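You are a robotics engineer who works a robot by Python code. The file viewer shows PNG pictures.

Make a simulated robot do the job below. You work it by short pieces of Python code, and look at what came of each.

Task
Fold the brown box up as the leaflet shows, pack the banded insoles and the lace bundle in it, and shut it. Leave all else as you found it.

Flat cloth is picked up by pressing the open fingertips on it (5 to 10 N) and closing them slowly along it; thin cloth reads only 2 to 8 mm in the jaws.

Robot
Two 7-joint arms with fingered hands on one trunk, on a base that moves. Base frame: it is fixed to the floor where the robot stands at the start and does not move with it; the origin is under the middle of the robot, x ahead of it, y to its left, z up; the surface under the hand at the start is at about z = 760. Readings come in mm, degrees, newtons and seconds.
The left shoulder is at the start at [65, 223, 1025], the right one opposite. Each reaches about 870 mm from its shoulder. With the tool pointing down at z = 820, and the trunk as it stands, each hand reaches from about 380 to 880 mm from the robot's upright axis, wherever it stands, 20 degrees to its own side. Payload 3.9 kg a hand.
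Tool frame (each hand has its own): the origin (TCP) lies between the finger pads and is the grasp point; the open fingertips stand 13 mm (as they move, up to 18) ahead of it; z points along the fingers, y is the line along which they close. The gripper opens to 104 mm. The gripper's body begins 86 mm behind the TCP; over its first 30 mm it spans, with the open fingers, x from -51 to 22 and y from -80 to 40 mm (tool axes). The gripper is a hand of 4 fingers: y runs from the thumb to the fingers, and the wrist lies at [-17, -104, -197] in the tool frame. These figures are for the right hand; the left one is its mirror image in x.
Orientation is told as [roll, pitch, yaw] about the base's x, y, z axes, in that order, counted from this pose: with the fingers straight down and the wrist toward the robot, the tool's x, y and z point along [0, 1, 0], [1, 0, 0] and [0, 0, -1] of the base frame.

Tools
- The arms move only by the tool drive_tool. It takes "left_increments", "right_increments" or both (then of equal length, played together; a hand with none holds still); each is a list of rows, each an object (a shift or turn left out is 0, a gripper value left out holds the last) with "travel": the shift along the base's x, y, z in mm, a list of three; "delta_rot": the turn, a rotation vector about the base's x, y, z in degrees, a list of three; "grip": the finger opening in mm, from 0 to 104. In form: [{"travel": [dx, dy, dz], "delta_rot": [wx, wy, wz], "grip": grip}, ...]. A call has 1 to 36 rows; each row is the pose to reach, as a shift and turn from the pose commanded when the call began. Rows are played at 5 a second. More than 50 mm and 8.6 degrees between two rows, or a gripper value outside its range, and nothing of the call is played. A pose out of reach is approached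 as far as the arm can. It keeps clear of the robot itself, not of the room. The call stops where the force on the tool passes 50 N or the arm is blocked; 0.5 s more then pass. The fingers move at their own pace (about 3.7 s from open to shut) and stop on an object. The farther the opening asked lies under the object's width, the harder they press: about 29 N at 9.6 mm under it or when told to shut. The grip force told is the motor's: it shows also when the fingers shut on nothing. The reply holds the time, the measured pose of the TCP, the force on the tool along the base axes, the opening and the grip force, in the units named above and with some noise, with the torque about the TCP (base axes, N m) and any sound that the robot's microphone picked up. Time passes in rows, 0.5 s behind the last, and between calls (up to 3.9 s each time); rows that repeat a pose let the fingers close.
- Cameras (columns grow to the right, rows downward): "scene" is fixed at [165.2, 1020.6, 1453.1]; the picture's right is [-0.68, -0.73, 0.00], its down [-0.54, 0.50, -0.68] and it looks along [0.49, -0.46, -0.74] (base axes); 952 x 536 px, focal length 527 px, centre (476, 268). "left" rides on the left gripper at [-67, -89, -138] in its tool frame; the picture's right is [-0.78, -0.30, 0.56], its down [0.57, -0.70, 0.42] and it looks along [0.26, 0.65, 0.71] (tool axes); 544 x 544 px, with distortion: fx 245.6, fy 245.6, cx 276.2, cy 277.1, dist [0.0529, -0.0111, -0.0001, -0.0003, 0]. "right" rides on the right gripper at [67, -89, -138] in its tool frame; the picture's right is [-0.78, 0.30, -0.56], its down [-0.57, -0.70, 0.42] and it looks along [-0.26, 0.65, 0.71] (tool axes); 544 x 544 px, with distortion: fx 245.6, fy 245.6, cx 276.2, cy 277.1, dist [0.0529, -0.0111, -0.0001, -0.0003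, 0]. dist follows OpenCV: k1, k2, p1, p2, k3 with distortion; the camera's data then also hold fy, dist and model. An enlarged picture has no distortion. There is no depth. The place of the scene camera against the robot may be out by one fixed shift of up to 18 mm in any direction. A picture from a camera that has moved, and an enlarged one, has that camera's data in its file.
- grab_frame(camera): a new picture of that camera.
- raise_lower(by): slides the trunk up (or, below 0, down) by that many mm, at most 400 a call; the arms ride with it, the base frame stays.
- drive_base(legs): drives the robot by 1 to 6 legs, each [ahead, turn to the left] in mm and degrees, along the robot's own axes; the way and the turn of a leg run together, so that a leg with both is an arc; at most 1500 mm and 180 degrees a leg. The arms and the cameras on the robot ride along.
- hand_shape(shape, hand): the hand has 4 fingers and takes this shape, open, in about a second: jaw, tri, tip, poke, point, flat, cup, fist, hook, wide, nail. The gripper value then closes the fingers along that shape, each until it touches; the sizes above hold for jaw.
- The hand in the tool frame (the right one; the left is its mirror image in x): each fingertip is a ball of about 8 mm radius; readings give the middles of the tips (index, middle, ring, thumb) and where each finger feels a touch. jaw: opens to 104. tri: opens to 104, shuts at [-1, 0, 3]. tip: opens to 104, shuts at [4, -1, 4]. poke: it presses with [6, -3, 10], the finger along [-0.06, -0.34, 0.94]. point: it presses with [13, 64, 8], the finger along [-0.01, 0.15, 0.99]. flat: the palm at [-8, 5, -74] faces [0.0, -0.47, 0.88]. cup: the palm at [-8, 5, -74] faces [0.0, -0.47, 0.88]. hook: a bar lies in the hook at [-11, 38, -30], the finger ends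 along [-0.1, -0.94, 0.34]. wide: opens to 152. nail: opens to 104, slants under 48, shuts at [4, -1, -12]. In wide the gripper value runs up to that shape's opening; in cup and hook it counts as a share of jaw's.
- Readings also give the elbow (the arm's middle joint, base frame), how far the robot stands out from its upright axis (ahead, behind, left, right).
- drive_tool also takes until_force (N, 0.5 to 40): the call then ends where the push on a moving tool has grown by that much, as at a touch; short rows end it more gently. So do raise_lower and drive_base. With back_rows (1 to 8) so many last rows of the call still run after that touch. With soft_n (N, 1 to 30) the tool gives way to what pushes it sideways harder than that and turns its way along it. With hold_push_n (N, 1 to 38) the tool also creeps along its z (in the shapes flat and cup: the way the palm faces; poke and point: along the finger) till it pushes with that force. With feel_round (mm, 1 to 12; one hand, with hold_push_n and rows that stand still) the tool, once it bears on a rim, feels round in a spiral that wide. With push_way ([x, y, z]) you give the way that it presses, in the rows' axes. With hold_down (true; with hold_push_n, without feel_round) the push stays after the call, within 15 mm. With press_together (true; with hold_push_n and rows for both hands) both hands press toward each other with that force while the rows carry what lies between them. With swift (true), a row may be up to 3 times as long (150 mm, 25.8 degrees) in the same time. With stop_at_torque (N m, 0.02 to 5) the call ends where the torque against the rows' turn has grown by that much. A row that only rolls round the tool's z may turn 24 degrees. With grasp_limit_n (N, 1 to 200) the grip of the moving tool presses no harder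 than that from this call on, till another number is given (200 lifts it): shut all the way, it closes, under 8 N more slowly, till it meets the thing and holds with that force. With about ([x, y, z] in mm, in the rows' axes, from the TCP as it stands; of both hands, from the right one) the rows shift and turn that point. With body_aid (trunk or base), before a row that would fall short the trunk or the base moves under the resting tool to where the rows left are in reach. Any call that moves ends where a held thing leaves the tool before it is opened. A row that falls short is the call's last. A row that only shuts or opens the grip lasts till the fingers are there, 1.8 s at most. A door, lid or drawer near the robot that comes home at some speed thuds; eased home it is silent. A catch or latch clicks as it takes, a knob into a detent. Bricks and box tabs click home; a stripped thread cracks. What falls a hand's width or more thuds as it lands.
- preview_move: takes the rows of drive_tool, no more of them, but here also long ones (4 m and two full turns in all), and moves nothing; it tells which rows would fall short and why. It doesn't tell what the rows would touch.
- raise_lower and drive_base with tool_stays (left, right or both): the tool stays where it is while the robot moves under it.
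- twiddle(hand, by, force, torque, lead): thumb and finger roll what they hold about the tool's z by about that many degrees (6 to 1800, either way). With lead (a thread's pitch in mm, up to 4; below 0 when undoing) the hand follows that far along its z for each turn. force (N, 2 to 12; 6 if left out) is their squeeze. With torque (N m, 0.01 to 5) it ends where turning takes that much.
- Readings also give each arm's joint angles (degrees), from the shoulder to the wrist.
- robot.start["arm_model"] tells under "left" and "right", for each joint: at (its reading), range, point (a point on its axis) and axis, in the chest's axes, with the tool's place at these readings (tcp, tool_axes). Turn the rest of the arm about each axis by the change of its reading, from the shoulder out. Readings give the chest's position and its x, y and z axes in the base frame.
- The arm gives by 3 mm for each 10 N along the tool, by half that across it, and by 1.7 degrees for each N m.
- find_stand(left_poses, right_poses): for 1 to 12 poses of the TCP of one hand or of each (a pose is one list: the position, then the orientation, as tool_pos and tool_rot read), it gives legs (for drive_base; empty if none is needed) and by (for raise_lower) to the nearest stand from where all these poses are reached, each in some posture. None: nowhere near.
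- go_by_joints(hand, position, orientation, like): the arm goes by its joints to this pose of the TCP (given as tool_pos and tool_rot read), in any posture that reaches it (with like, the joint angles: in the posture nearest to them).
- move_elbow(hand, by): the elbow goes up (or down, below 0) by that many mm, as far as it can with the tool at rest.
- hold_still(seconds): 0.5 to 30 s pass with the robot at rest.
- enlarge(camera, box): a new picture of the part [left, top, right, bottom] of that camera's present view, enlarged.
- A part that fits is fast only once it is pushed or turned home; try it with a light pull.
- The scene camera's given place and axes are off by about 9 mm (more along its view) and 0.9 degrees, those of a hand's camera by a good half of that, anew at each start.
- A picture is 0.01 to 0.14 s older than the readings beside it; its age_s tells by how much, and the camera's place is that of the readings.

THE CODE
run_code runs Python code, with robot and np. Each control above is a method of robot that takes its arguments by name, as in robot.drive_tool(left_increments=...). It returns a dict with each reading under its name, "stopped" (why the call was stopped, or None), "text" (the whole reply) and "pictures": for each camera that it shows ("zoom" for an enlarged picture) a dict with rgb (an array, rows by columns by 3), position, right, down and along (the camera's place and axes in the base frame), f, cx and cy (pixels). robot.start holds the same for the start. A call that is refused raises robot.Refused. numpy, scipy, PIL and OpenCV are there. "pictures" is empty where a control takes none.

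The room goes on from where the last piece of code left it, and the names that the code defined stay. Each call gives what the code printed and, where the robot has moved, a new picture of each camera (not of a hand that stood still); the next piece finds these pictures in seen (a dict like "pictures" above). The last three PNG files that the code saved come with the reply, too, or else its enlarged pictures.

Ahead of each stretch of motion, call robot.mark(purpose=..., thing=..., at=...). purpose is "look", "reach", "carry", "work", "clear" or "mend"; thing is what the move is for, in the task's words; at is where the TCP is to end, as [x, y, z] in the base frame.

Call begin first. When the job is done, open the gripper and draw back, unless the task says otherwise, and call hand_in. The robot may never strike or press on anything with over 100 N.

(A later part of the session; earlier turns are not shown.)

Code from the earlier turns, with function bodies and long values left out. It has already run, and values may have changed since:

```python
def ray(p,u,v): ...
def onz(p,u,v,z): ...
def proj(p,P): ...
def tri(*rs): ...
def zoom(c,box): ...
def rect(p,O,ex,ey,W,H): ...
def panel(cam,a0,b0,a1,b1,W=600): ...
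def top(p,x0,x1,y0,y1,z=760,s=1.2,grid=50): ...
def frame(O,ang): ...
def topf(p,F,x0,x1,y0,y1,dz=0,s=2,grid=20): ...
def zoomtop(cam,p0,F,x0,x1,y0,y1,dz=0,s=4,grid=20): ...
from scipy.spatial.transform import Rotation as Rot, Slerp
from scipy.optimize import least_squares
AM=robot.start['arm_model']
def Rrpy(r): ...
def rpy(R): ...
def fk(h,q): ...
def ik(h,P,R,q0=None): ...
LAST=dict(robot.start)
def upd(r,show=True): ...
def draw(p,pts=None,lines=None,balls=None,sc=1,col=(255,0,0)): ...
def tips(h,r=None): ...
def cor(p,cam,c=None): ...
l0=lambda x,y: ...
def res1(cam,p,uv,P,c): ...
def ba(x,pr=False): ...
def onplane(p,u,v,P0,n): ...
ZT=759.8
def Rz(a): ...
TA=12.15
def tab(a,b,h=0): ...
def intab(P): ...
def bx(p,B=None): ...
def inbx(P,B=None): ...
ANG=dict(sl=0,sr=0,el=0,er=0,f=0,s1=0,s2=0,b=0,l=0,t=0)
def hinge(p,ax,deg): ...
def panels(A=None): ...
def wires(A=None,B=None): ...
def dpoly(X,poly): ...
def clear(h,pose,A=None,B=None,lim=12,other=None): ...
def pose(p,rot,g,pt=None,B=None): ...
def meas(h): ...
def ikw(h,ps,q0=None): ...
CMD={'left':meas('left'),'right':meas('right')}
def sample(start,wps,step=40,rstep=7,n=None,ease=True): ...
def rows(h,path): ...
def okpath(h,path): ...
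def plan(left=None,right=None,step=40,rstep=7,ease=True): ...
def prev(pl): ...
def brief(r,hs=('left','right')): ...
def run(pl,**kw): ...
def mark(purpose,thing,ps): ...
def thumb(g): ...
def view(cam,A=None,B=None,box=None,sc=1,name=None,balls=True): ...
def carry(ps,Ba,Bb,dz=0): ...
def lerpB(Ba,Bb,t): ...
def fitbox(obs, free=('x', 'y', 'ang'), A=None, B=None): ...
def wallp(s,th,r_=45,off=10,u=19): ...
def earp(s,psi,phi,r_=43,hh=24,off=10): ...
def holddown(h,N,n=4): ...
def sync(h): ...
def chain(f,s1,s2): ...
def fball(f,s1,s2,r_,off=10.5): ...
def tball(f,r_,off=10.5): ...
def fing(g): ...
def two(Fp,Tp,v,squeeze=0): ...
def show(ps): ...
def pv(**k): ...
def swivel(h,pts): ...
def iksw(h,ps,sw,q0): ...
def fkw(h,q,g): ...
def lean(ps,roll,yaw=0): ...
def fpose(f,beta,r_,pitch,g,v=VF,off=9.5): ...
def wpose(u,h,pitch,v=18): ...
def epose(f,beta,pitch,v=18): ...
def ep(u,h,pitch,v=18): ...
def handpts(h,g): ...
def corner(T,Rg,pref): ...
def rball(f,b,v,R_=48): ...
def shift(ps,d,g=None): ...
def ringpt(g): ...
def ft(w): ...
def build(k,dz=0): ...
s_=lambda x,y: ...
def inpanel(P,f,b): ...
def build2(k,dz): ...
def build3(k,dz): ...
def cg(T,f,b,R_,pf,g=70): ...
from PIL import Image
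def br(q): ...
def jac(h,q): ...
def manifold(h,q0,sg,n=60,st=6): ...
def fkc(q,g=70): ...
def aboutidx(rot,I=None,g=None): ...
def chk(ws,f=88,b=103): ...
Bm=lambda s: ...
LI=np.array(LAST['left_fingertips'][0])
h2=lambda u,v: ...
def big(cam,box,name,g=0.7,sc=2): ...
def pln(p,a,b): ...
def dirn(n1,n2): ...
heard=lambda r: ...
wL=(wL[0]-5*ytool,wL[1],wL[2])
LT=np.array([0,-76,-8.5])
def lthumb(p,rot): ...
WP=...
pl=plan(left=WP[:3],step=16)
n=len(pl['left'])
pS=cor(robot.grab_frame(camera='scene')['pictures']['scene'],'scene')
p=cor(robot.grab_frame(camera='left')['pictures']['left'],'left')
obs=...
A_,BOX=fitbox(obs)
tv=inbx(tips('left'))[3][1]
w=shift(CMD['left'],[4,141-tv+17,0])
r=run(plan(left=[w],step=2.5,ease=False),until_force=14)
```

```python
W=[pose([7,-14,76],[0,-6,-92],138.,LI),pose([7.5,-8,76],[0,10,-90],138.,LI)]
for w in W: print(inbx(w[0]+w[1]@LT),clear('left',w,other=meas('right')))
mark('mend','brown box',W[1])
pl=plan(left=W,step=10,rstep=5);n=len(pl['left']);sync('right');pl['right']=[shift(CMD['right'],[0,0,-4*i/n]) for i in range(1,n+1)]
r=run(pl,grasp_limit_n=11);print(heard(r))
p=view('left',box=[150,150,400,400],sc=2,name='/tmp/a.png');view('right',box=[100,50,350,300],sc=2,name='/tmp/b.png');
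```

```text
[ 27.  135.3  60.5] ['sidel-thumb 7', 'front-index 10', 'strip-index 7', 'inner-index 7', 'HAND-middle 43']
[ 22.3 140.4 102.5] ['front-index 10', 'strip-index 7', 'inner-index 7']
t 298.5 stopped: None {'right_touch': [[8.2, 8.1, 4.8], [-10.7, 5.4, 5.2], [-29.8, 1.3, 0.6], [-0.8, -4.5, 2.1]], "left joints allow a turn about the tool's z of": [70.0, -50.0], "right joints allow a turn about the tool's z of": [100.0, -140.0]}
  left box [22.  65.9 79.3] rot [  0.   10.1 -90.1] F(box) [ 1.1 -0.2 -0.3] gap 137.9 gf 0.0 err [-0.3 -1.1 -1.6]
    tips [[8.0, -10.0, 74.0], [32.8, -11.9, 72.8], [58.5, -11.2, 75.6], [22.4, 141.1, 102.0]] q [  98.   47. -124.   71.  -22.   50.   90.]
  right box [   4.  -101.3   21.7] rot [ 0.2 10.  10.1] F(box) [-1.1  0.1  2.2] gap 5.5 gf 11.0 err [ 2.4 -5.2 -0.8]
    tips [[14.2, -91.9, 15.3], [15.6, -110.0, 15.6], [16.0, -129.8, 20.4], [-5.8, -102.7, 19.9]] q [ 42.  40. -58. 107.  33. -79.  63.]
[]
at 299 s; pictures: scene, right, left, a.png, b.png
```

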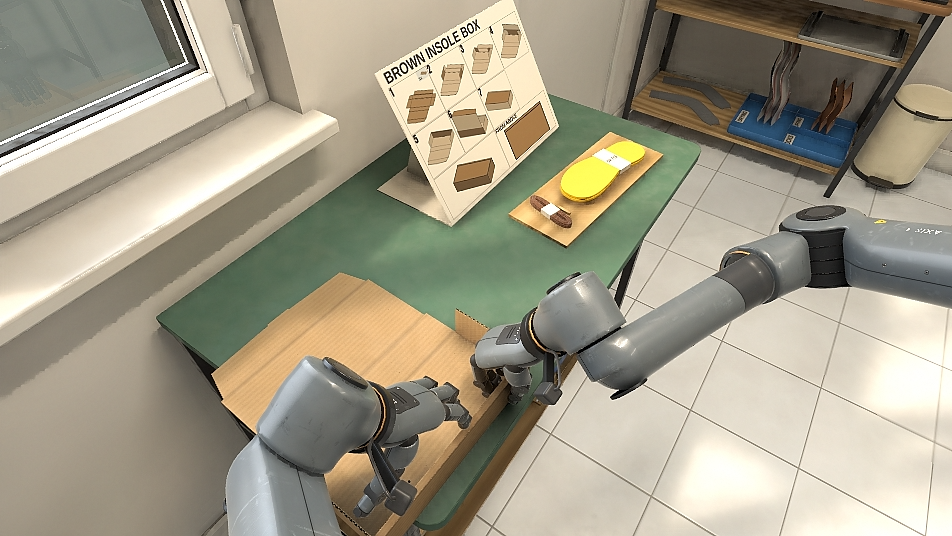

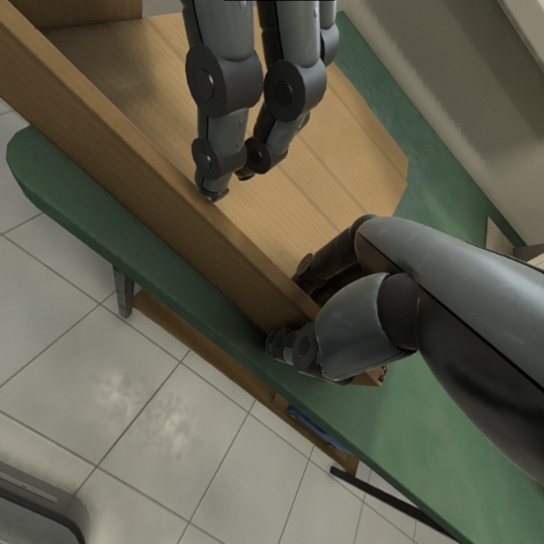

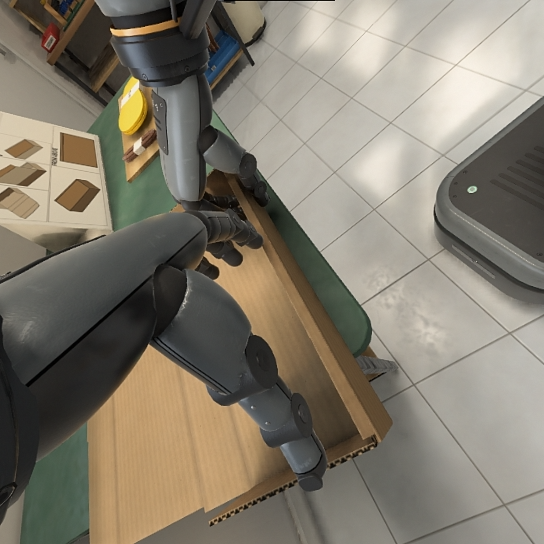

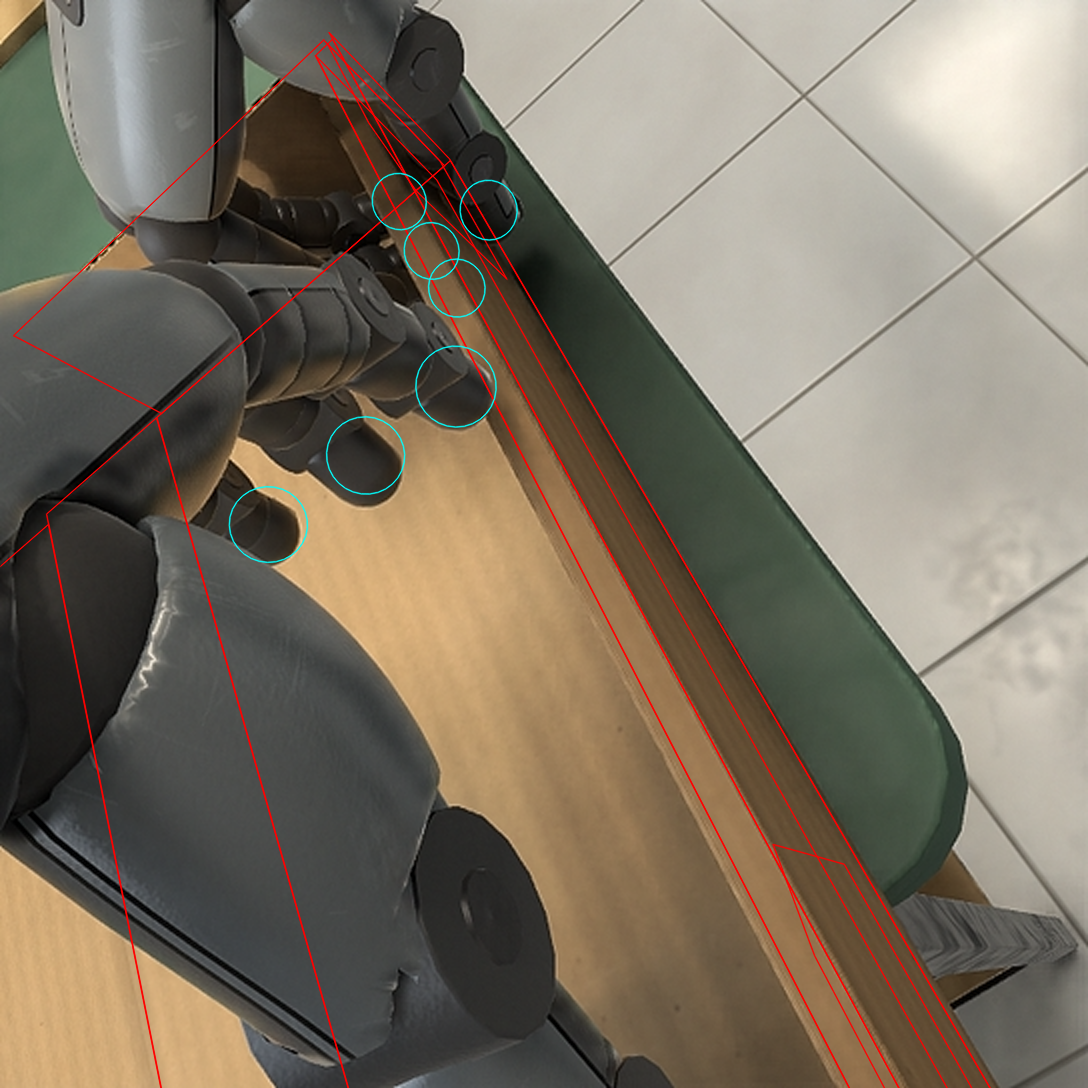

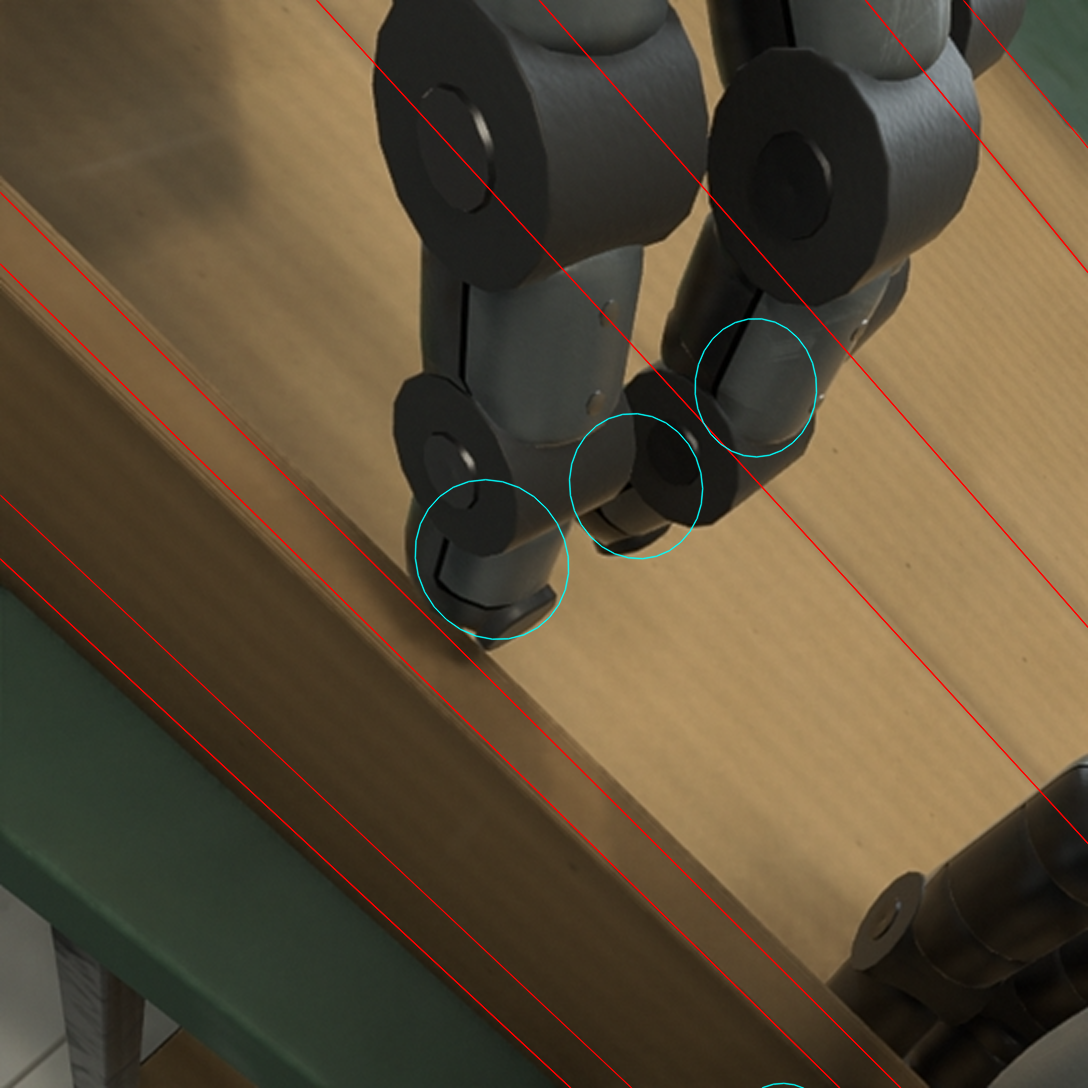

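```python
W=[shift(CMD['left'],[-1.3,0,-3]),shift(CMD['left'],[-0.5,4,-35])];wL=W[-1]
mark('work','brown box',shift(CMD['left'],[0,0,-12]))
r=run(plan(left=W,step=3.5,ease=False),until_force=36);print(heard(r))
big('left',[320,390,420,490],'/tmp/a.png',.6);pR3=big('right',[350,345,420,415],'/tmp/b.png');big('right',[100,50,350,300],'/tmp/c.png');
```

```text
t 301.2 stopped: None {'left_touch': [[-15.4, 83.8, -5.9], None, None, None], 'right_touch': [[9.2, 9.6, 4.9], [-9.6, 6.2, 5.1], [-28.7, 2.4, 0.9], [-0.7, -1.8, 2.0]], "left joints allow a turn about the tool's z of": [60.0, -50.0], 'heard': 'click, click'}
  left box [23.9 70.2 64.1] rot [  0.3   5.1 -90.4] F(box) [-2.4 10.7 30.2] gap 138.1 gf 0.1 err [0. 0. 0.]
    tips [[9.0, -10.0, 67.4], [34.3, -8.0, 64.4], [60.0, -7.2, 67.4], [24.7, 147.0, 80.2]] q [  92.   48. -121.   69.  -19.   50.   84.]
  right box [   2.3 -100.7   21.6] rot [ 0.1  9.9 10.1] F(box) [ 5.  -0.7 -2.2] gap 5.2 gf 11.0 err [ 0.7 -4.6 -0.9]
    tips [[15.1, -90.2, 14.6], [14.7, -109.8, 16.1], [16.0, -129.1, 19.8], [-5.4, -102.2, 20.4]] q [ 42.  40. -58. 107.  33. -78.  63.]
['heard: click, click']
at 301 s; pictures: scene, left, a.png, b.png, c.png
```

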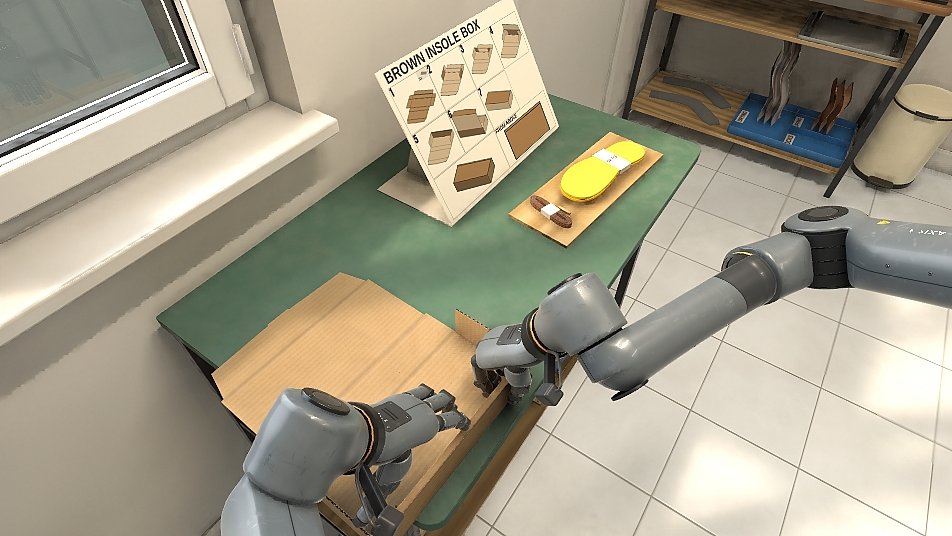

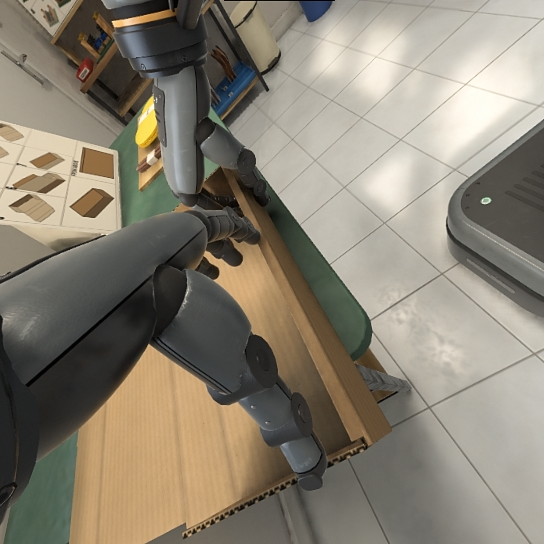

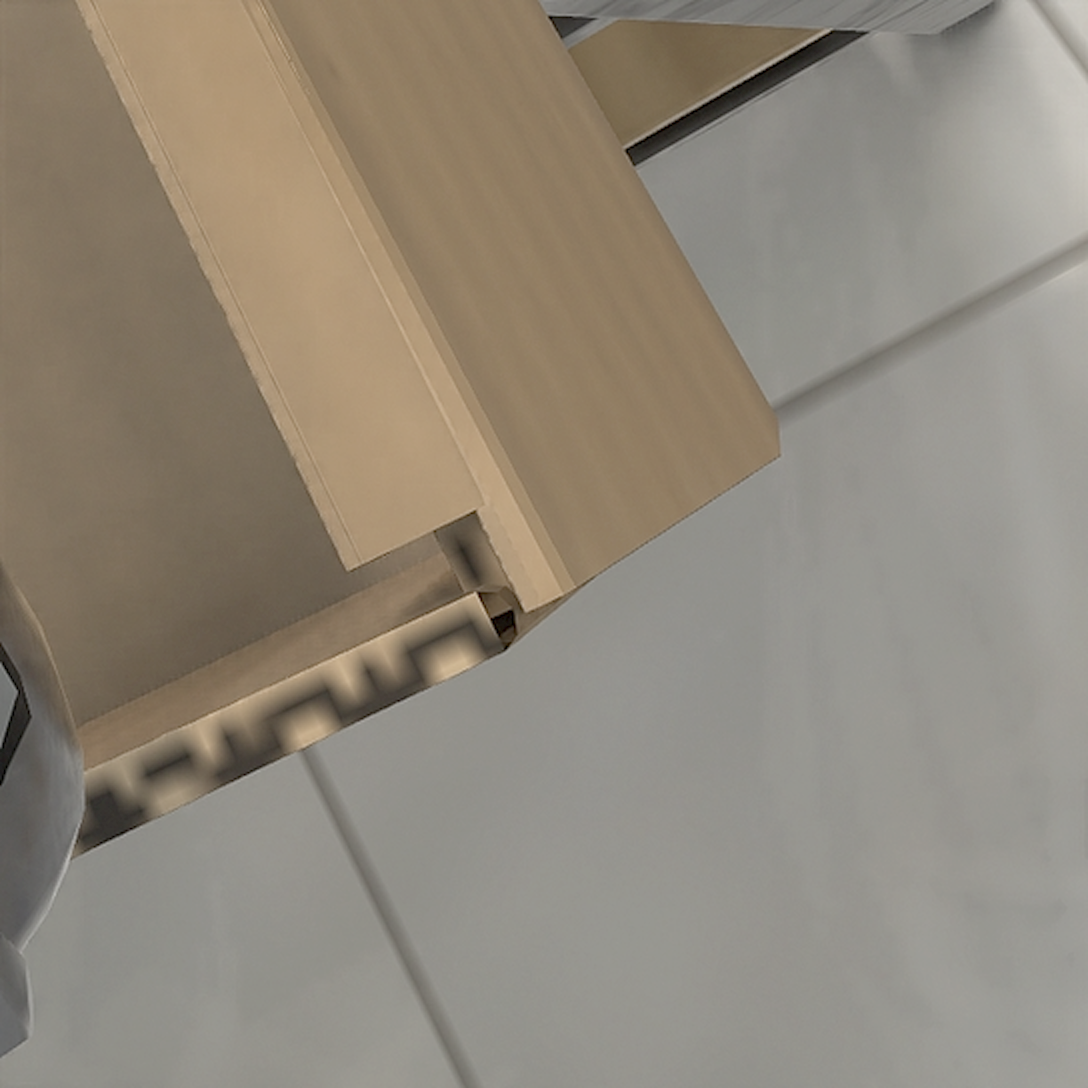

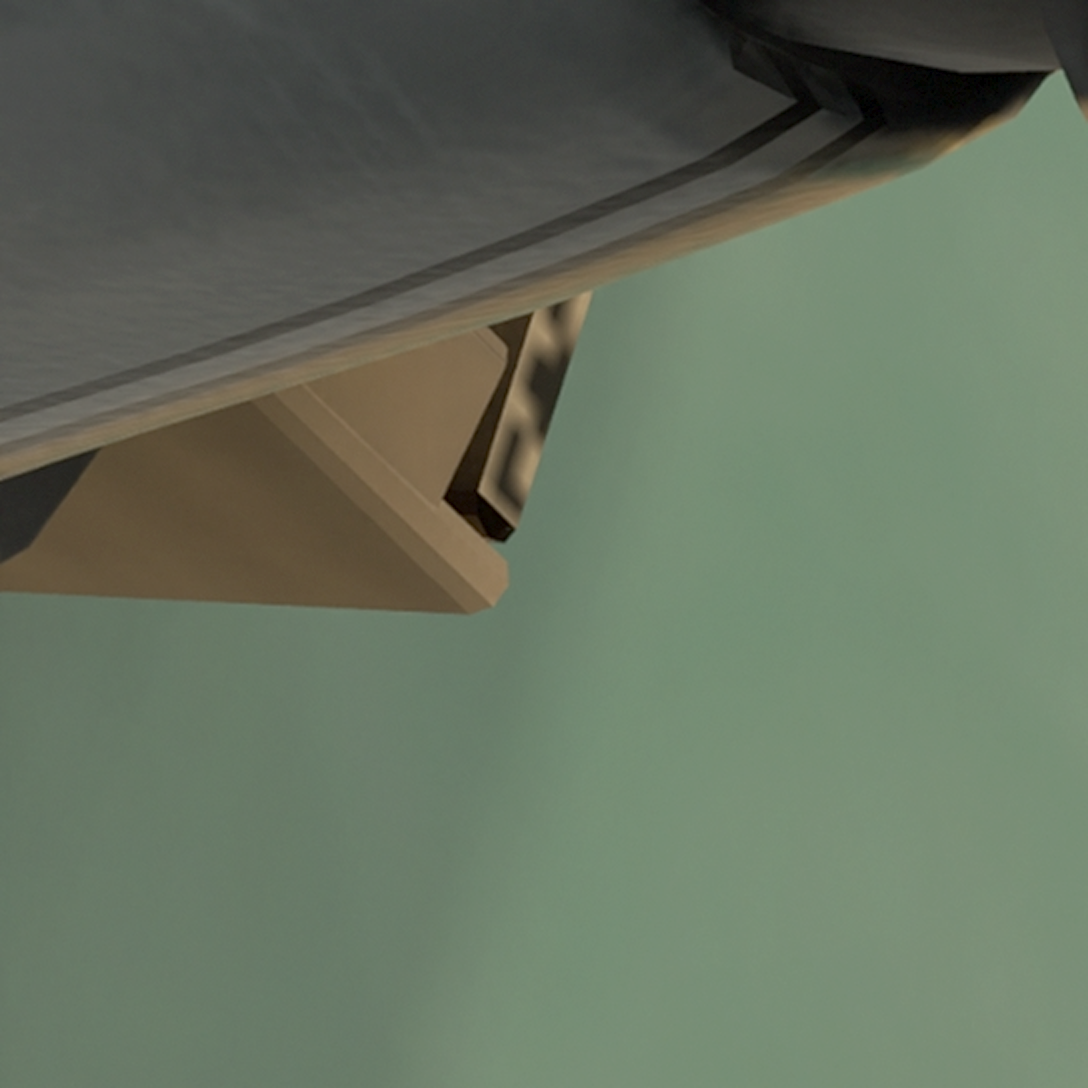

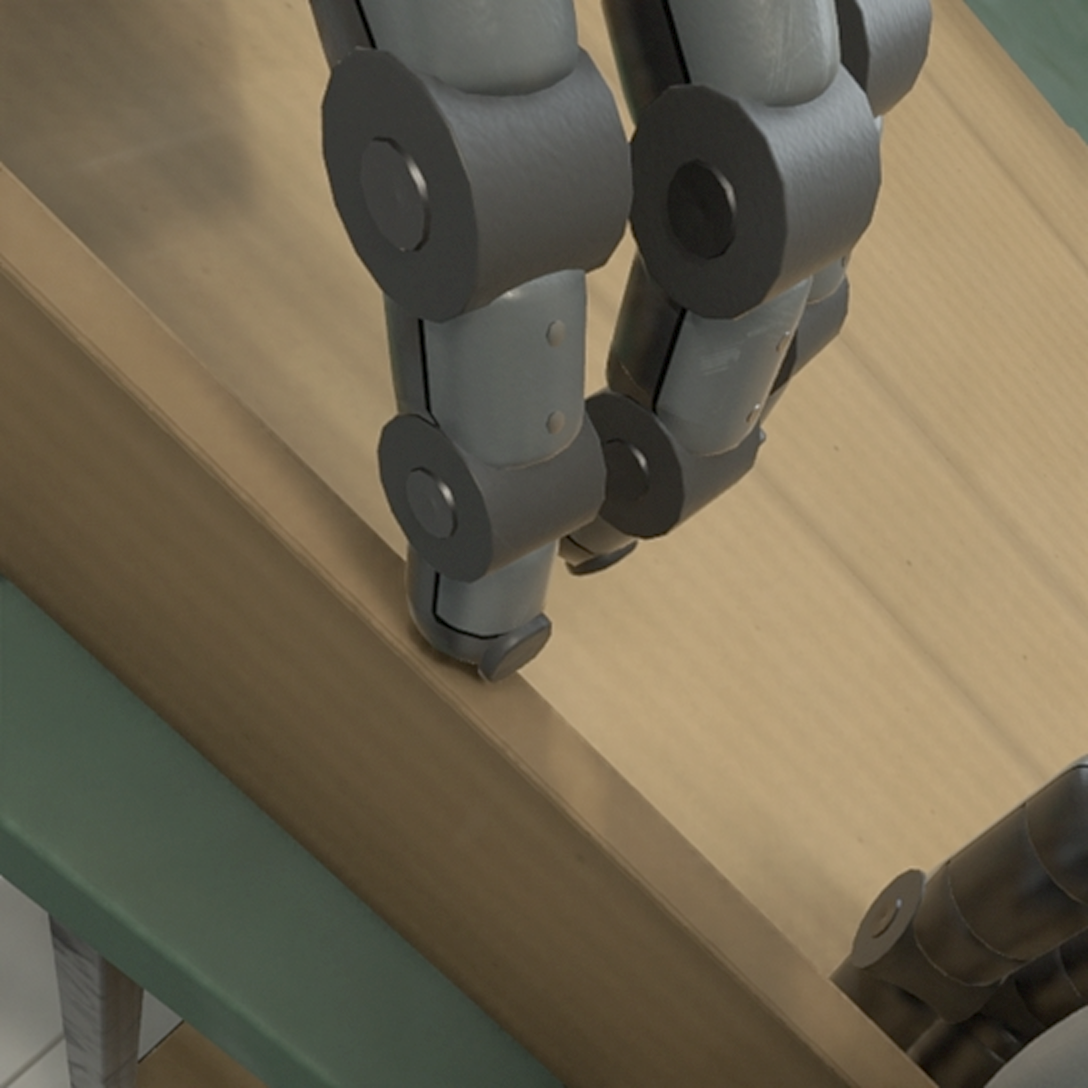

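```python
RNG=np.array(AM['left']['range'],float)
def chestat(a,b,hd,z): P=tab(a,b);P[2]=z;return P,Rz(TA+hd)
def ikc(h,ps,ch,q0,w=0.02):
    P=ch[1].T@(ps[0]-ch[0]);R=ch[1].T@ps[1];q0=np.clip(np.array(q0,float),RNG[:,0]+4,RNG[:,1]-4);mid=RNG.mean(1);hw=(RNG[:,1]-RNG[:,0])/2
    def f(q):
        p,r,pts=fk(h,q);return np.r_[p-P,300*Rot.from_matrix(r@R.T).as_rotvec(),w*(q-q0),0.8*((q-mid)/hw)**3]
    o=least_squares(f,q0,bounds=(RNG[:,0]+3,RNG[:,1]-3));return o.x,np.linalg.norm(o.fun[:6])
def trace(h,L,ch,q0):
    q=q0
    for nm,ps in L:
        q,e=ikc(h,ps,ch,q);pts=fk(h,q)[2];print('  ',nm,q.round(0),'err %.1f'%e,'elbow',intab(ch[0]+ch[1]@pts[3]).round(0),'wrist',intab(ch[0]+ch[1]@pts[5]).round(0))
    return q
def sideR(th,psi=0,tilt=0):
    # left hand pointing to -v; th=0: thumb up. psi: wrist toward the hinge; tilt: wrist toward the thumb's side
    R0=np.array([[-1,0,0],[0,0,-1],[0,-1,0]],float).T
    return Rot.from_euler('y',-th,degrees=True).as_matrix()@Rz(psi)@Rot.from_euler('x',tilt,degrees=True).as_matrix()@R0
def side(p,th,g,pt,psi=0,tilt=0,B=None):
    B=B or BOX;R=Rz(B['ang'])@sideR(th,psi,tilt);return (bx(p,B)-R@np.array(pt,float),R,float(g))
ee=lambda t:np.array([np.cos(np.radians(t)),0,np.sin(np.radians(t))]);nn=lambda t:ee(t+90)
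def lidpt(b,l,s,v,off=0): return np.array([137,v,1.35])+59*ee(b)+s*ee(b+l)+off*nn(b+l)
def flappt(b,l,t,r_,v,off=0): return lidpt(b,l,127,v)+r_*ee(b+l+t)+off*nn(b+l+t)
lring=lambda g:np.array([30+5*g/104,g/2+8,0.])
B3=dict(O=tab(88,-235),ang=TA+32)
LL=[('flap%d'%t,side(flappt(0,0,t,42,116,-10),t*.3,60,lring(60),10,0,B3)) for t in(0,70,135)]+[('lid%d,%d'%(b,l),side(lidpt(b,l,107,129),b+l,0,[0,0,3.5],0,0,B3)) for b,l in((0,0),(45,0),(90,0),(90,25),(88,57))]+[('mid',pose([130,200,130],[0,-60,-90],80,None,B3)),('stop',pose([160,75,45],[0,-10,-90],90,None,B3))]
INS0=(np.array([633,155,785.]),Rrpy([0,0,5]),90.);LAC0=(np.array([620,383,780.]),Rrpy([0,0,90]),50.)
RR=[('front',pose([3,-100,25],[0,10,8],0,None,B3)),('ins',INS0),('put',pose([88,-30,20],[0,0,0],70,None,B3)),('lace',LAC0),('put2',pose([88,0,35],[0,0,0],30,None,B3)),('hold',pose([255,60,15],[0,-15,0],0,None,B3)),('hold2',pose([10,30,15],[0,-12,0],25,None,B3)),('out',pose([-10,30,90],[0,-45,0],25,None,B3)),('corner',pose([30,50,150],[0,-5,0],40,None,B3)),('corner2',pose([15,50,65],[0,-25,0],40,None,B3))]
for st in((-370,-156,0,1124),(-350,-165,-6,1070)):
    ch=chestat(*st);print(st);trace('left',LL,ch,[45,30,0,60,0,-40,0]);trace('right',RR,ch,LAST['right_joint angles'])
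```

```text
(-370, -156, 0, 1124)
   flap0 [ 43.  -5.  47.  67.  23. -83. 105.] err 0.0 elbow [-82.  34. 165.] wrist [216. 214. 134.]
   flap70 [ 29. -13.  33.  91.  26. -76.  98.] err 0.0 elbow [-143.    4.  124.] wrist [159. 178. 164.]
   flap135 [  7. -13.  14. 107.  31. -58.  89.] err 0.0 elbow [-236.    5.   87.] wrist [ 87. 133. 135.]
   lid0,0 [ 19.   1.  19.  85.  46. -84. 112.] err 0.0 elbow [-174.   75.  101.] wrist [156. 196. 106.]
   lid45,0 [ -0.   0.   2. 118.  33. -62.  97.] err 0.0 elbow [-272.   70.   75.] wrist [ 57. 133. 181.]
   lid90,0 [-24.   9. -21. 133.  18. -18.  74.] err 0.0 elbow [-401.   97.   92.] wrist [-59.  61. 151.]
   lid90,25 [-28.  17. -28. 127.   9.  10.  64.] err 0.0 elbow [-420.  132.  106.] wrist [-83.  46.  98.]
   lid88,57 [-24.  22. -32. 112.  -1.  40.  49.] err 0.0 elbow [-403.  155.  106.] wrist [-82.  47.  26.]
   mid [-15.  56. -20. 113. -13.  38.  55.] err 0.0 elbow [-338.  301.  196.] wrist [-11. 201. 138.]
   stop [ 34.  52. -42.  93. -97.  45. 148.] err 0.0 elbow [-131.  265.  226.] wrist [126.  39. 220.]
   front [ 34.  64. -51. 120.  56. -60.  20.] err 0.0 elbow [-155. -615.  265.] wrist [ 102. -375.  237.]
   ins [  5.  81. -17.  75.  89. -39.  -7.] err 0.0 elbow [-259. -663.  313.] wrist [  44. -818.  222.]
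   put [ 27.  39. -46. 113.  30. -66.  29.] err 0.0 elbow [-145. -530.  166.] wrist [  99. -283.  217.]
   lace [ 26.  52.  -5.  70.  87. -92. -79.] err 0.0 elbow [-158. -593.  222.] wrist [ 180. -694.  217.]
   put2 [ 14.  10. -30. 112.  12. -81.   8.] err 0.0 elbow [-199. -409.   92.] wrist [  83. -258.  232.]
   hold [ 31.  -1. -37.  78.   4. -50.  18.] err 0.0 elbow [-130. -340.  127.] wrist [ 153. -144.  178.]
   hold2 [ -7.  23. -38. 129.   4. -61.  14.] err 0.0 elbow [-313. -476.   91.] wrist [ -32. -294.  186.]
   out [-28.  26. -34. 137.  -4. -17.   9.] err 0.0 elbow [-423. -484.  120.] wrist [-108. -342.  155.]
   corner [ 16.  15. -35. 136.  12. -97.  20.] err 0.0 elbow [-191. -432.   99.] wrist [  -7. -255.  337.]
   corner2 [-12.  23. -40. 135.  -4. -50.  15.] err 0.0 elbow [-344. -474.   93.] wrist [ -68. -293.  199.]
(-350, -165, -6, 1070)
   flap0 [ 44.  -7.  56.  85.  18. -96. 106.] err 0.0 elbow [-48. -13. 109.] wrist [216. 214. 134.]
   flap70 [ 31. -15.  43. 106.  22. -88.  99.] err 0.0 elbow [-103.  -36.   74.] wrist [159. 178. 164.]
   flap135 [  7. -17.  23. 121.  29. -70.  91.] err 0.0 elbow [-206.  -32.   35.] wrist [ 87. 133. 135.]
   lid0,0 [ 15.  -0.  28. 102.  45. -95. 116.] err 0.0 elbow [-154.   46.   37.] wrist [156. 196. 106.]
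   lid45,0 [ -3.  -1.  11. 131.  34. -72. 100.] err 0.0 elbow [-244.   50.   20.] wrist [ 57. 133. 181.]
   lid90,0 [-31.  24. -17. 141. -14. -16. 116.] err 0.0 elbow [-380.  162.   70.] wrist [-59.  61. 150.]
   lid90,25 [-39.  12. -20. 134. -26.  11.  97.] err 0.0 elbow [-423.  102.   73.] wrist [-83.  46.  98.]
   lid88,57 [-39.   8. -19. 122. -28.  41.  71.] err 0.0 elbow [-422.   84.   69.] wrist [-82.  47.  26.]
   mid [-30.  41.   5. 120. -37.  46.  79.] err 0.0 elbow [-352.  247.  117.] wrist [-11. 201. 138.]
   stop [  16.   49.  -14.  106. -106.   62.  152.] err 0.0 elbow [-133.  246.  133.] wrist [126.  39. 220.]
   front [ 40.  57. -49. 123.  59. -70.  21.] err 0.0 elbow [-147. -622.  205.] wrist [ 102. -375.  237.]
   ins [ 10.  81. -15.  83.  83. -46.  -1.] err 0.0 elbow [-278. -681.  265.] wrist [  44. -818.  222.]
   put [ 37.  36. -50. 116.  34. -72.  32.] err 0.0 elbow [-121. -543.  131.] wrist [  99. -283.  217.]
   lace [ 32.  51.  -9.  77.  90. -95. -72.] err 0.0 elbow [-163. -617.  179.] wrist [ 180. -694.  217.]
   put2 [ 24.  12. -38. 115.  18. -87.  16.] err 0.0 elbow [-160. -439.   58.] wrist [  83. -258.  232.]
   hold [ 39.  -1. -46.  81.   9. -56.  25.] err 0.0 elbow [-102. -367.   96.] wrist [ 153. -144.  178.]
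   hold2 [  4.  26. -46. 134.   6. -70.  21.] err 0.0 elbow [-271. -503.   43.] wrist [ -32. -294.  186.]
   out [-15.  36. -44. 141. -20. -26.  33.] err 0.0 elbow [-379. -540.   69.] wrist [-108. -342.  155.]
   corner [  33.   21.  -41.  137.   25. -101.   34.] err 0.0 elbow [-122. -479.   94.] wrist [  -7. -255.  337.]
   corner2 [  4.  32. -51. 140.  -4. -59.  31.] err 0.0 elbow [-276. -531.   55.] wrist [ -68. -293.  199.]
at 301 s; pictures: none, as the robot has not moved
```

```python
CMD['left']=wL
Lup=pose([0,40,150],[0,0,-90],138.,LI);mark('clear','brown box',Lup)
pl=plan(left=[pose([7,-6,85],[0,10,-90],138.,LI),Lup],step=28);n=len(pl['left'])
CMD['right']=(meas('right')[0],CMD['right'][1],0.);pl['right']=[CMD['right']]*n
r=run(pl,grasp_limit_n=200);sync('left');sync('right')
g0=CMD['right'];BOX=dict(O=bx([0.5,-2,0]),ang=BOX['ang'])
def between(Ba,Bb,s):
    da=Bb['ang']-Ba['ang'];Q=Rz(da)[:2,:2];c=np.r_[np.linalg.solve(np.eye(2)-Q,Bb['O'][:2]-Q@Ba['O'][:2]),ZT]
    return dict(O=c+Rz(da*s)@(Ba['O']-c),ang=Ba['ang']+da*s)
W=[lean(carry(g0,BOX,between(BOX,B3,s),dz),0,-1.5*s) for s,dz in((.15,2),(.5,2),(.85,2),(1,0))]
print(pv(right=W),r['right_grasp_force'])
if not r['stopped'] and r['right_grasp_force']>20:
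    mark('carry','brown box',W[-1]);r=run(plan(right=W,step=15,rstep=4));BOX=B3;brief(r)
view('scene',box=[200,180,600,480],sc=2,name='/tmp/a.png');view('left',sc=2,name='/tmp/b.png');
```

```text
t 303.1 stopped: None {'right_touch': [[8.9, 8.9, 5.5], [-10.5, 6.2, 3.9], [-29.3, 1.4, -0.1], [-0.2, -2.1, 0.5]], "left joints allow a turn about the tool's z of": [280.0, -60.0], "right joints allow a turn about the tool's z of": [80.0, -140.0]}
  left box [ 14.8 115.2 140.9] rot [  0.2   0.  -90.3] F(box) [ 0.2 -0.6  0. ] gap 137.2 gf 0.2 err [ 0.   0.5 -0.9]
    tips [[-0.0, 40.0, 148.1], [25.4, 37.4, 148.1], [51.1, 38.5, 150.9], [15.5, 193.2, 150.1]] q [  97.   60. -119.   75.  -18.   58.   82.]
  right box [  3.6 -99.4  22.1] rot [ 0.3 10.  10.2] F(box) [0.5 0.4 0.4] gap 4.1 gf 29.2 err [1.3 1.3 0.5]
    tips [[16.8, -89.1, 15.5], [15.6, -107.9, 16.2], [16.2, -126.7, 20.9], [-4.8, -101.1, 21.6]] q [ 42.  40. -58. 107.  33. -79.  63.]
8/1 every row is in reach 29.2
t 306.5 stopped: None {'right_touch': [[9.2, 9.6, 5.0], [-10.3, 6.6, 4.7], [-29.3, 1.6, -0.3], [0.0, -1.9, 0.4]], "right joints allow a turn about the tool's z of": [120.0, -40.0]}
  left box [ 14.5 117.  141.4] rot [  0.2   0.1 -90.3] F(box) [-1.   0.2  1.3] gap 137.2 gf 0.1 err [ 0.2 -0.2  0.5]
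    tips [[-0.4, 41.7, 148.5], [25.0, 39.2, 148.5], [50.7, 40.2, 151.3], [15.1, 195.0, 150.7]] q [  97.   60. -119.   75.  -18.   58.   83.]
  right box [ 128.  -208.7   21.2] rot [ 0.2  9.8 43.4] F(box) [-0.   1.   0.3] gap 4.1 gf 29.3 err [ 0.5  0.1 -0.9]
    tips [[133.4, -192.8, 14.6], [142.7, -209.2, 15.3], [153.4, -224.7, 20.1], [121.8, -214.7, 20.7]] q [ 51.  45. -52.  78.  68. -60.  -1.]
t 306.5 stopped: None {'right_touch': [[9.2, 9.6, 5.0], [-10.3, 6.6, 4.7], [-29.3, 1.6, -0.3], [0.0, -1.9, 0.4]], "right joints allow a turn about the tool's z of": [120.0, -40.0]}
  left box [ 96.9 234.5 141.4] rot [   0.2    0.1 -125.2] F(box) [-0.7  0.7  1.3] gap 137.2 gf 0.1 err [ 0.  -0.3  0.5]
    tips [[41.6, 181.3, 148.5], [61.0, 164.7, 148.5], [82.7, 150.8, 151.3], [142.0, 298.0, 150.7]] q [  97.   60. -119.   75.  -18.   58.   83.]
  right box [  3.6 -97.5  21.2] rot [0.2 9.8 8.5] F(box) [0.6 0.9 0.3] gap 4.1 gf 29.3 err [ 0.5 -0.2 -0.9]
    tips [[17.1, -87.6, 14.6], [15.4, -106.4, 15.3], [15.3, -125.2, 20.1], [-4.9, -99.0, 20.7]] q [ 51.  45. -52.  78.  68. -60.  -1.]
at 307 s; pictures: scene, right, left, a.png, b.png
```

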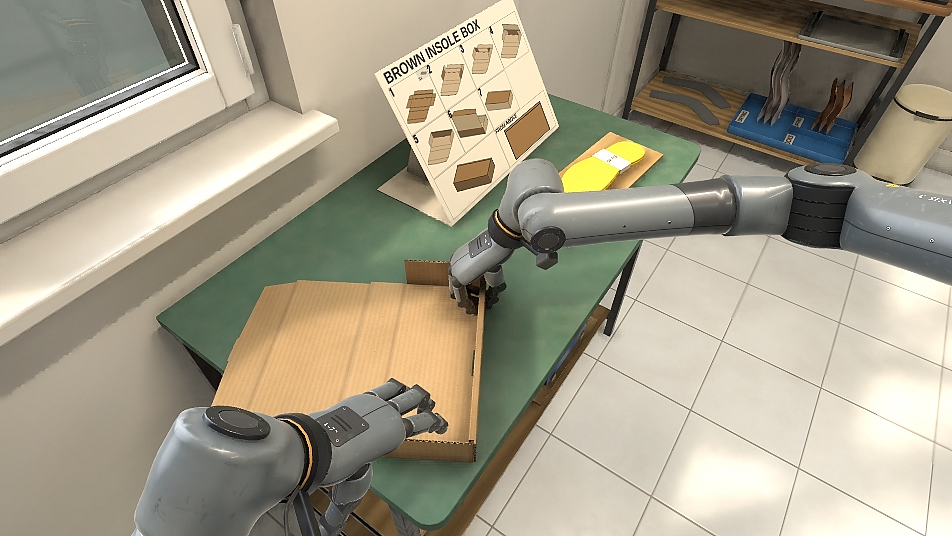

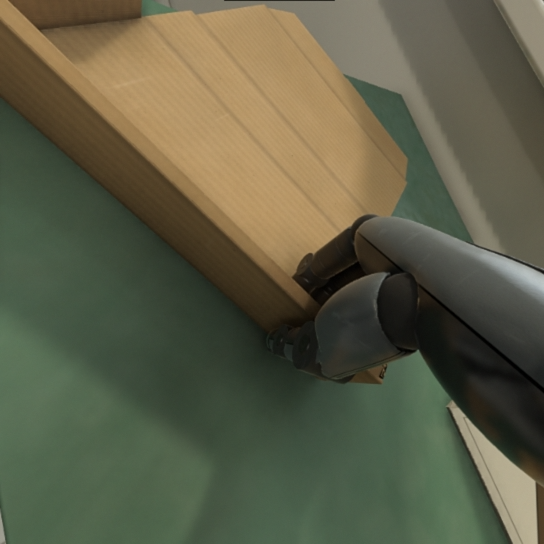

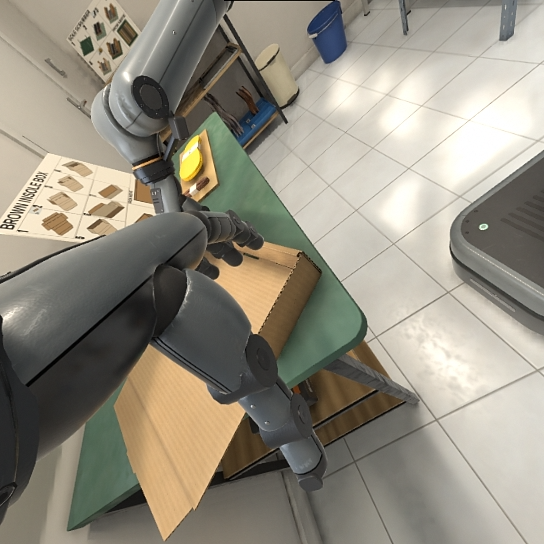

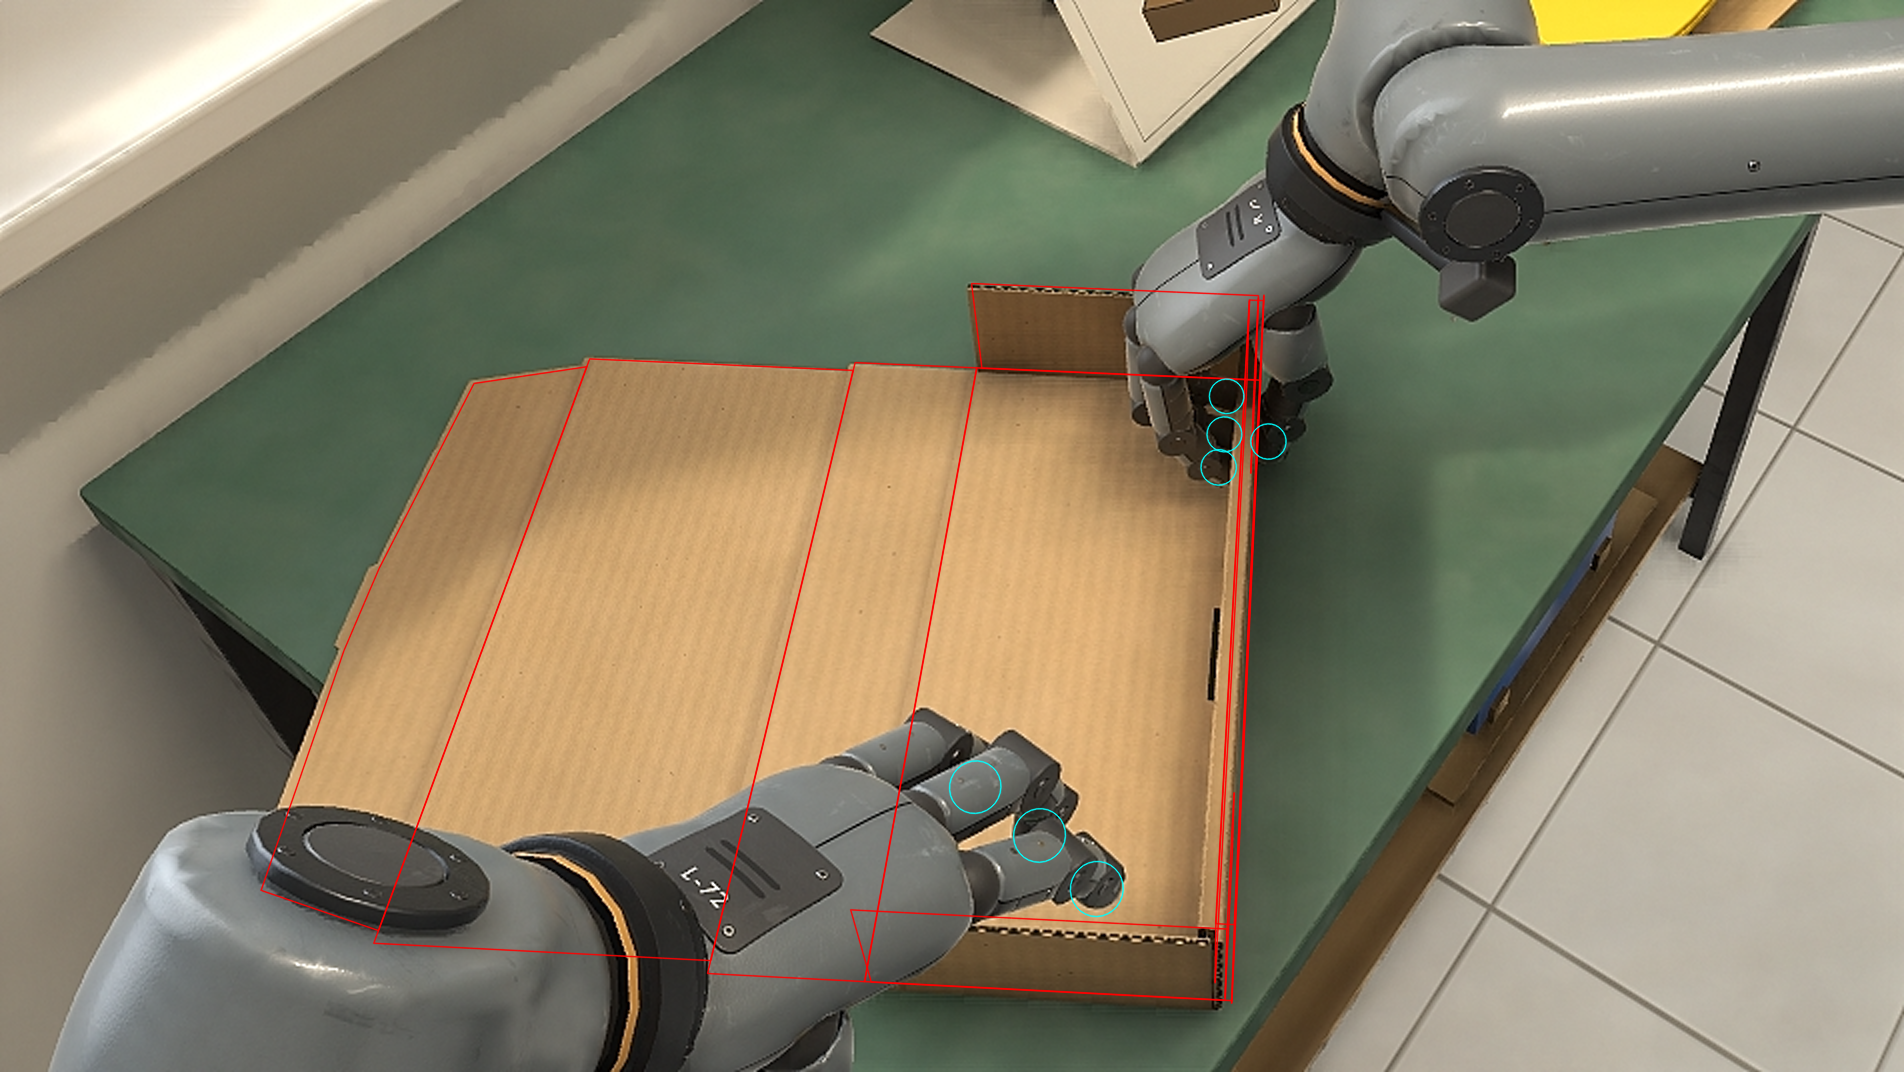

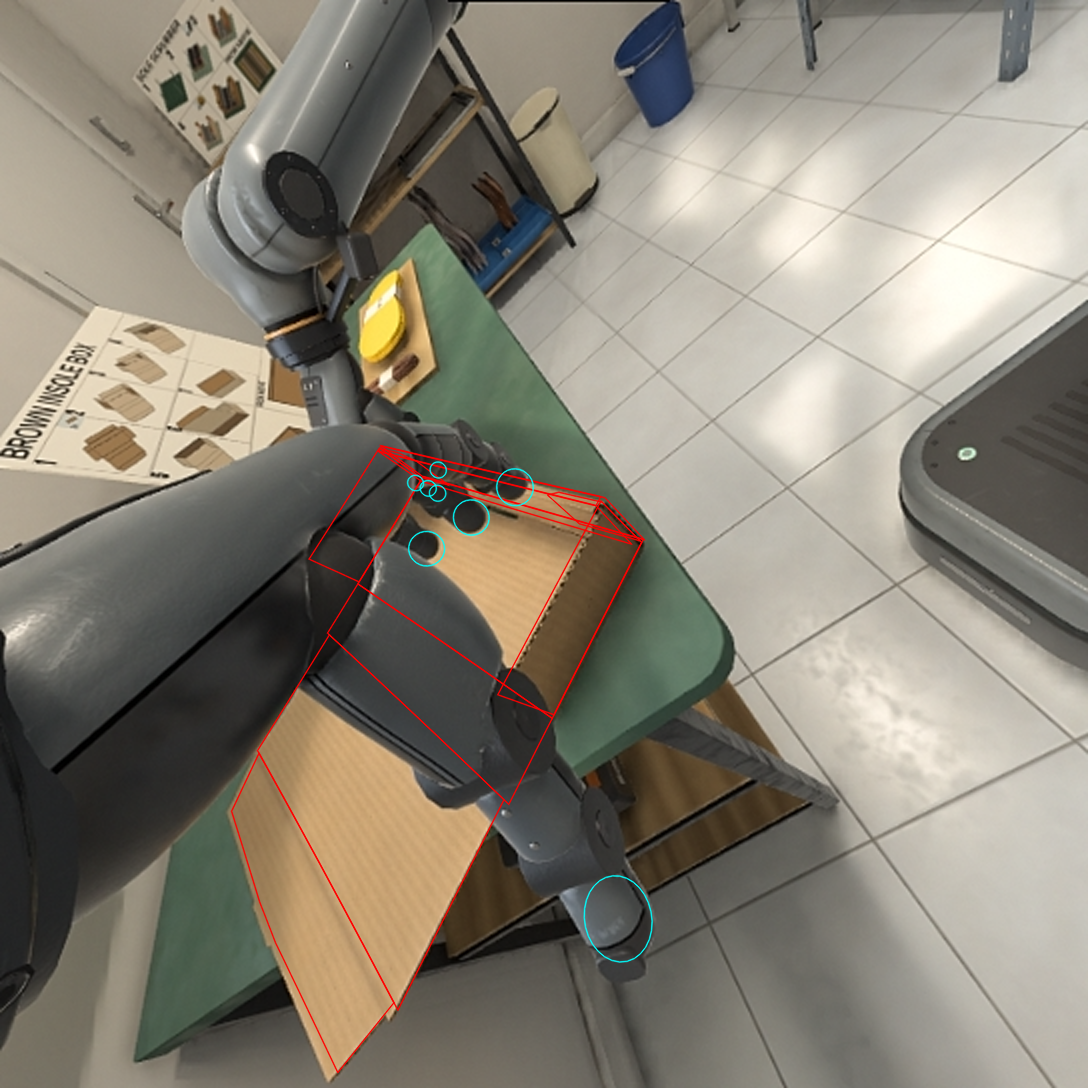

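```python
ANG.update(sl=87,sr=88,f=90,s1=92,s2=88)
DRV=165;hd=np.radians(LAST['robot x, y, heading'][2]);dvec=DRV*np.array([np.cos(hd),np.sin(hd),0])
c=CMD['right'];pre=(np.array([633,175,ZT+130])-dvec,Rrpy([0,0,5]),104.)
W=[shift(c,[0,0,25],26.),shift(c,[-3,0,75],36.),(tab(130,-480,140),Rrpy([0,3,28]),62.),pre]
pl=plan(right=W,step=45);print(pv(right=W,step=45))
mark('clear','brown box',W[1])
r=run({'right':[shift(c,[0,0,0],24.)]});print(heard(r))
mark('reach','banded insoles',pre);r=run(plan(right=W,step=45));print(heard(r))
pI1=big('scene',[490,110,690,260],'/tmp/a.png',1);pI2=cor(robot.grab_frame(camera='right')['pictures']['right'],'right');Image.fromarray(draw(pI2,sc=2)).save('/tmp/b.png');pI3=big('left',[150,120,240,210],'/tmp/c.png',1)
```

```text
22/1 every row is in reach
t 307.9 stopped: None {'left_mean force': [0.08, 0.04, 0.14], 'right_mean force': [0.38, 0.17, 0.78], "right joints allow a turn about the tool's z of": [120.0, -40.0]}
  left box [ 96.9 234.2 141.2] rot [   0.2    0.1 -125.2] F(box) [ 0.3  0.1 -0.2] gap 137.2 gf 0.0 err [ 0.  -0.6  0.3]
    tips [[41.6, 181.0, 148.3], [61.0, 164.4, 148.3], [82.7, 150.5, 151.1], [142.0, 297.8, 150.5]] q [  97.   60. -119.   75.  -18.   58.   83.]
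  right box [  3.2 -97.7  19.9] rot [ 0.1 10.   8.4] F(box) [0.1 0.4 0.4] gap 24.7 gf 0.0 err [ 0.  -0.3 -2.2]
    tips [[20.7, -86.7, 12.8], [23.6, -106.0, 12.7], [28.1, -124.9, 16.6], [-17.1, -100.5, 20.3]] q [ 51.  45. -53.  78.  68. -60.  -1.]
[]
t 311.9 stopped: None {"right joints allow a turn about the tool's z of": [140.0, -50.0]}
  left box [ 96.8 234.2 141.3] rot [   0.2    0.1 -125.2] F(box) [-0.1 -1.  -0.5] gap 137.2 gf 0.0 err [-0.1 -0.6  0.4]
    tips [[41.5, 181.0, 148.4], [60.9, 164.4, 148.4], [82.5, 150.5, 151.2], [141.9, 297.8, 150.6]] q [  98.   60. -120.   75.  -16.   58.   82.]
  right box [-385.5 -427.1  129.6] rot [ -0.1   0.5 -38.9] F(box) [-0.2  0.1  0.1] gap 100.0 gf 0.1 err [-1.7  0.6 -0.4]
    tips [[-331.7, -455.3, 126.3], [-345.7, -473.0, 125.7], [-360.2, -491.7, 127.9], [-432.5, -390.0, 128.4]] q [  4. 105. -25.  83. 112. -35.  -6.]
[]
at 312 s; pictures: scene, right, a.png, b.png, c.png
```

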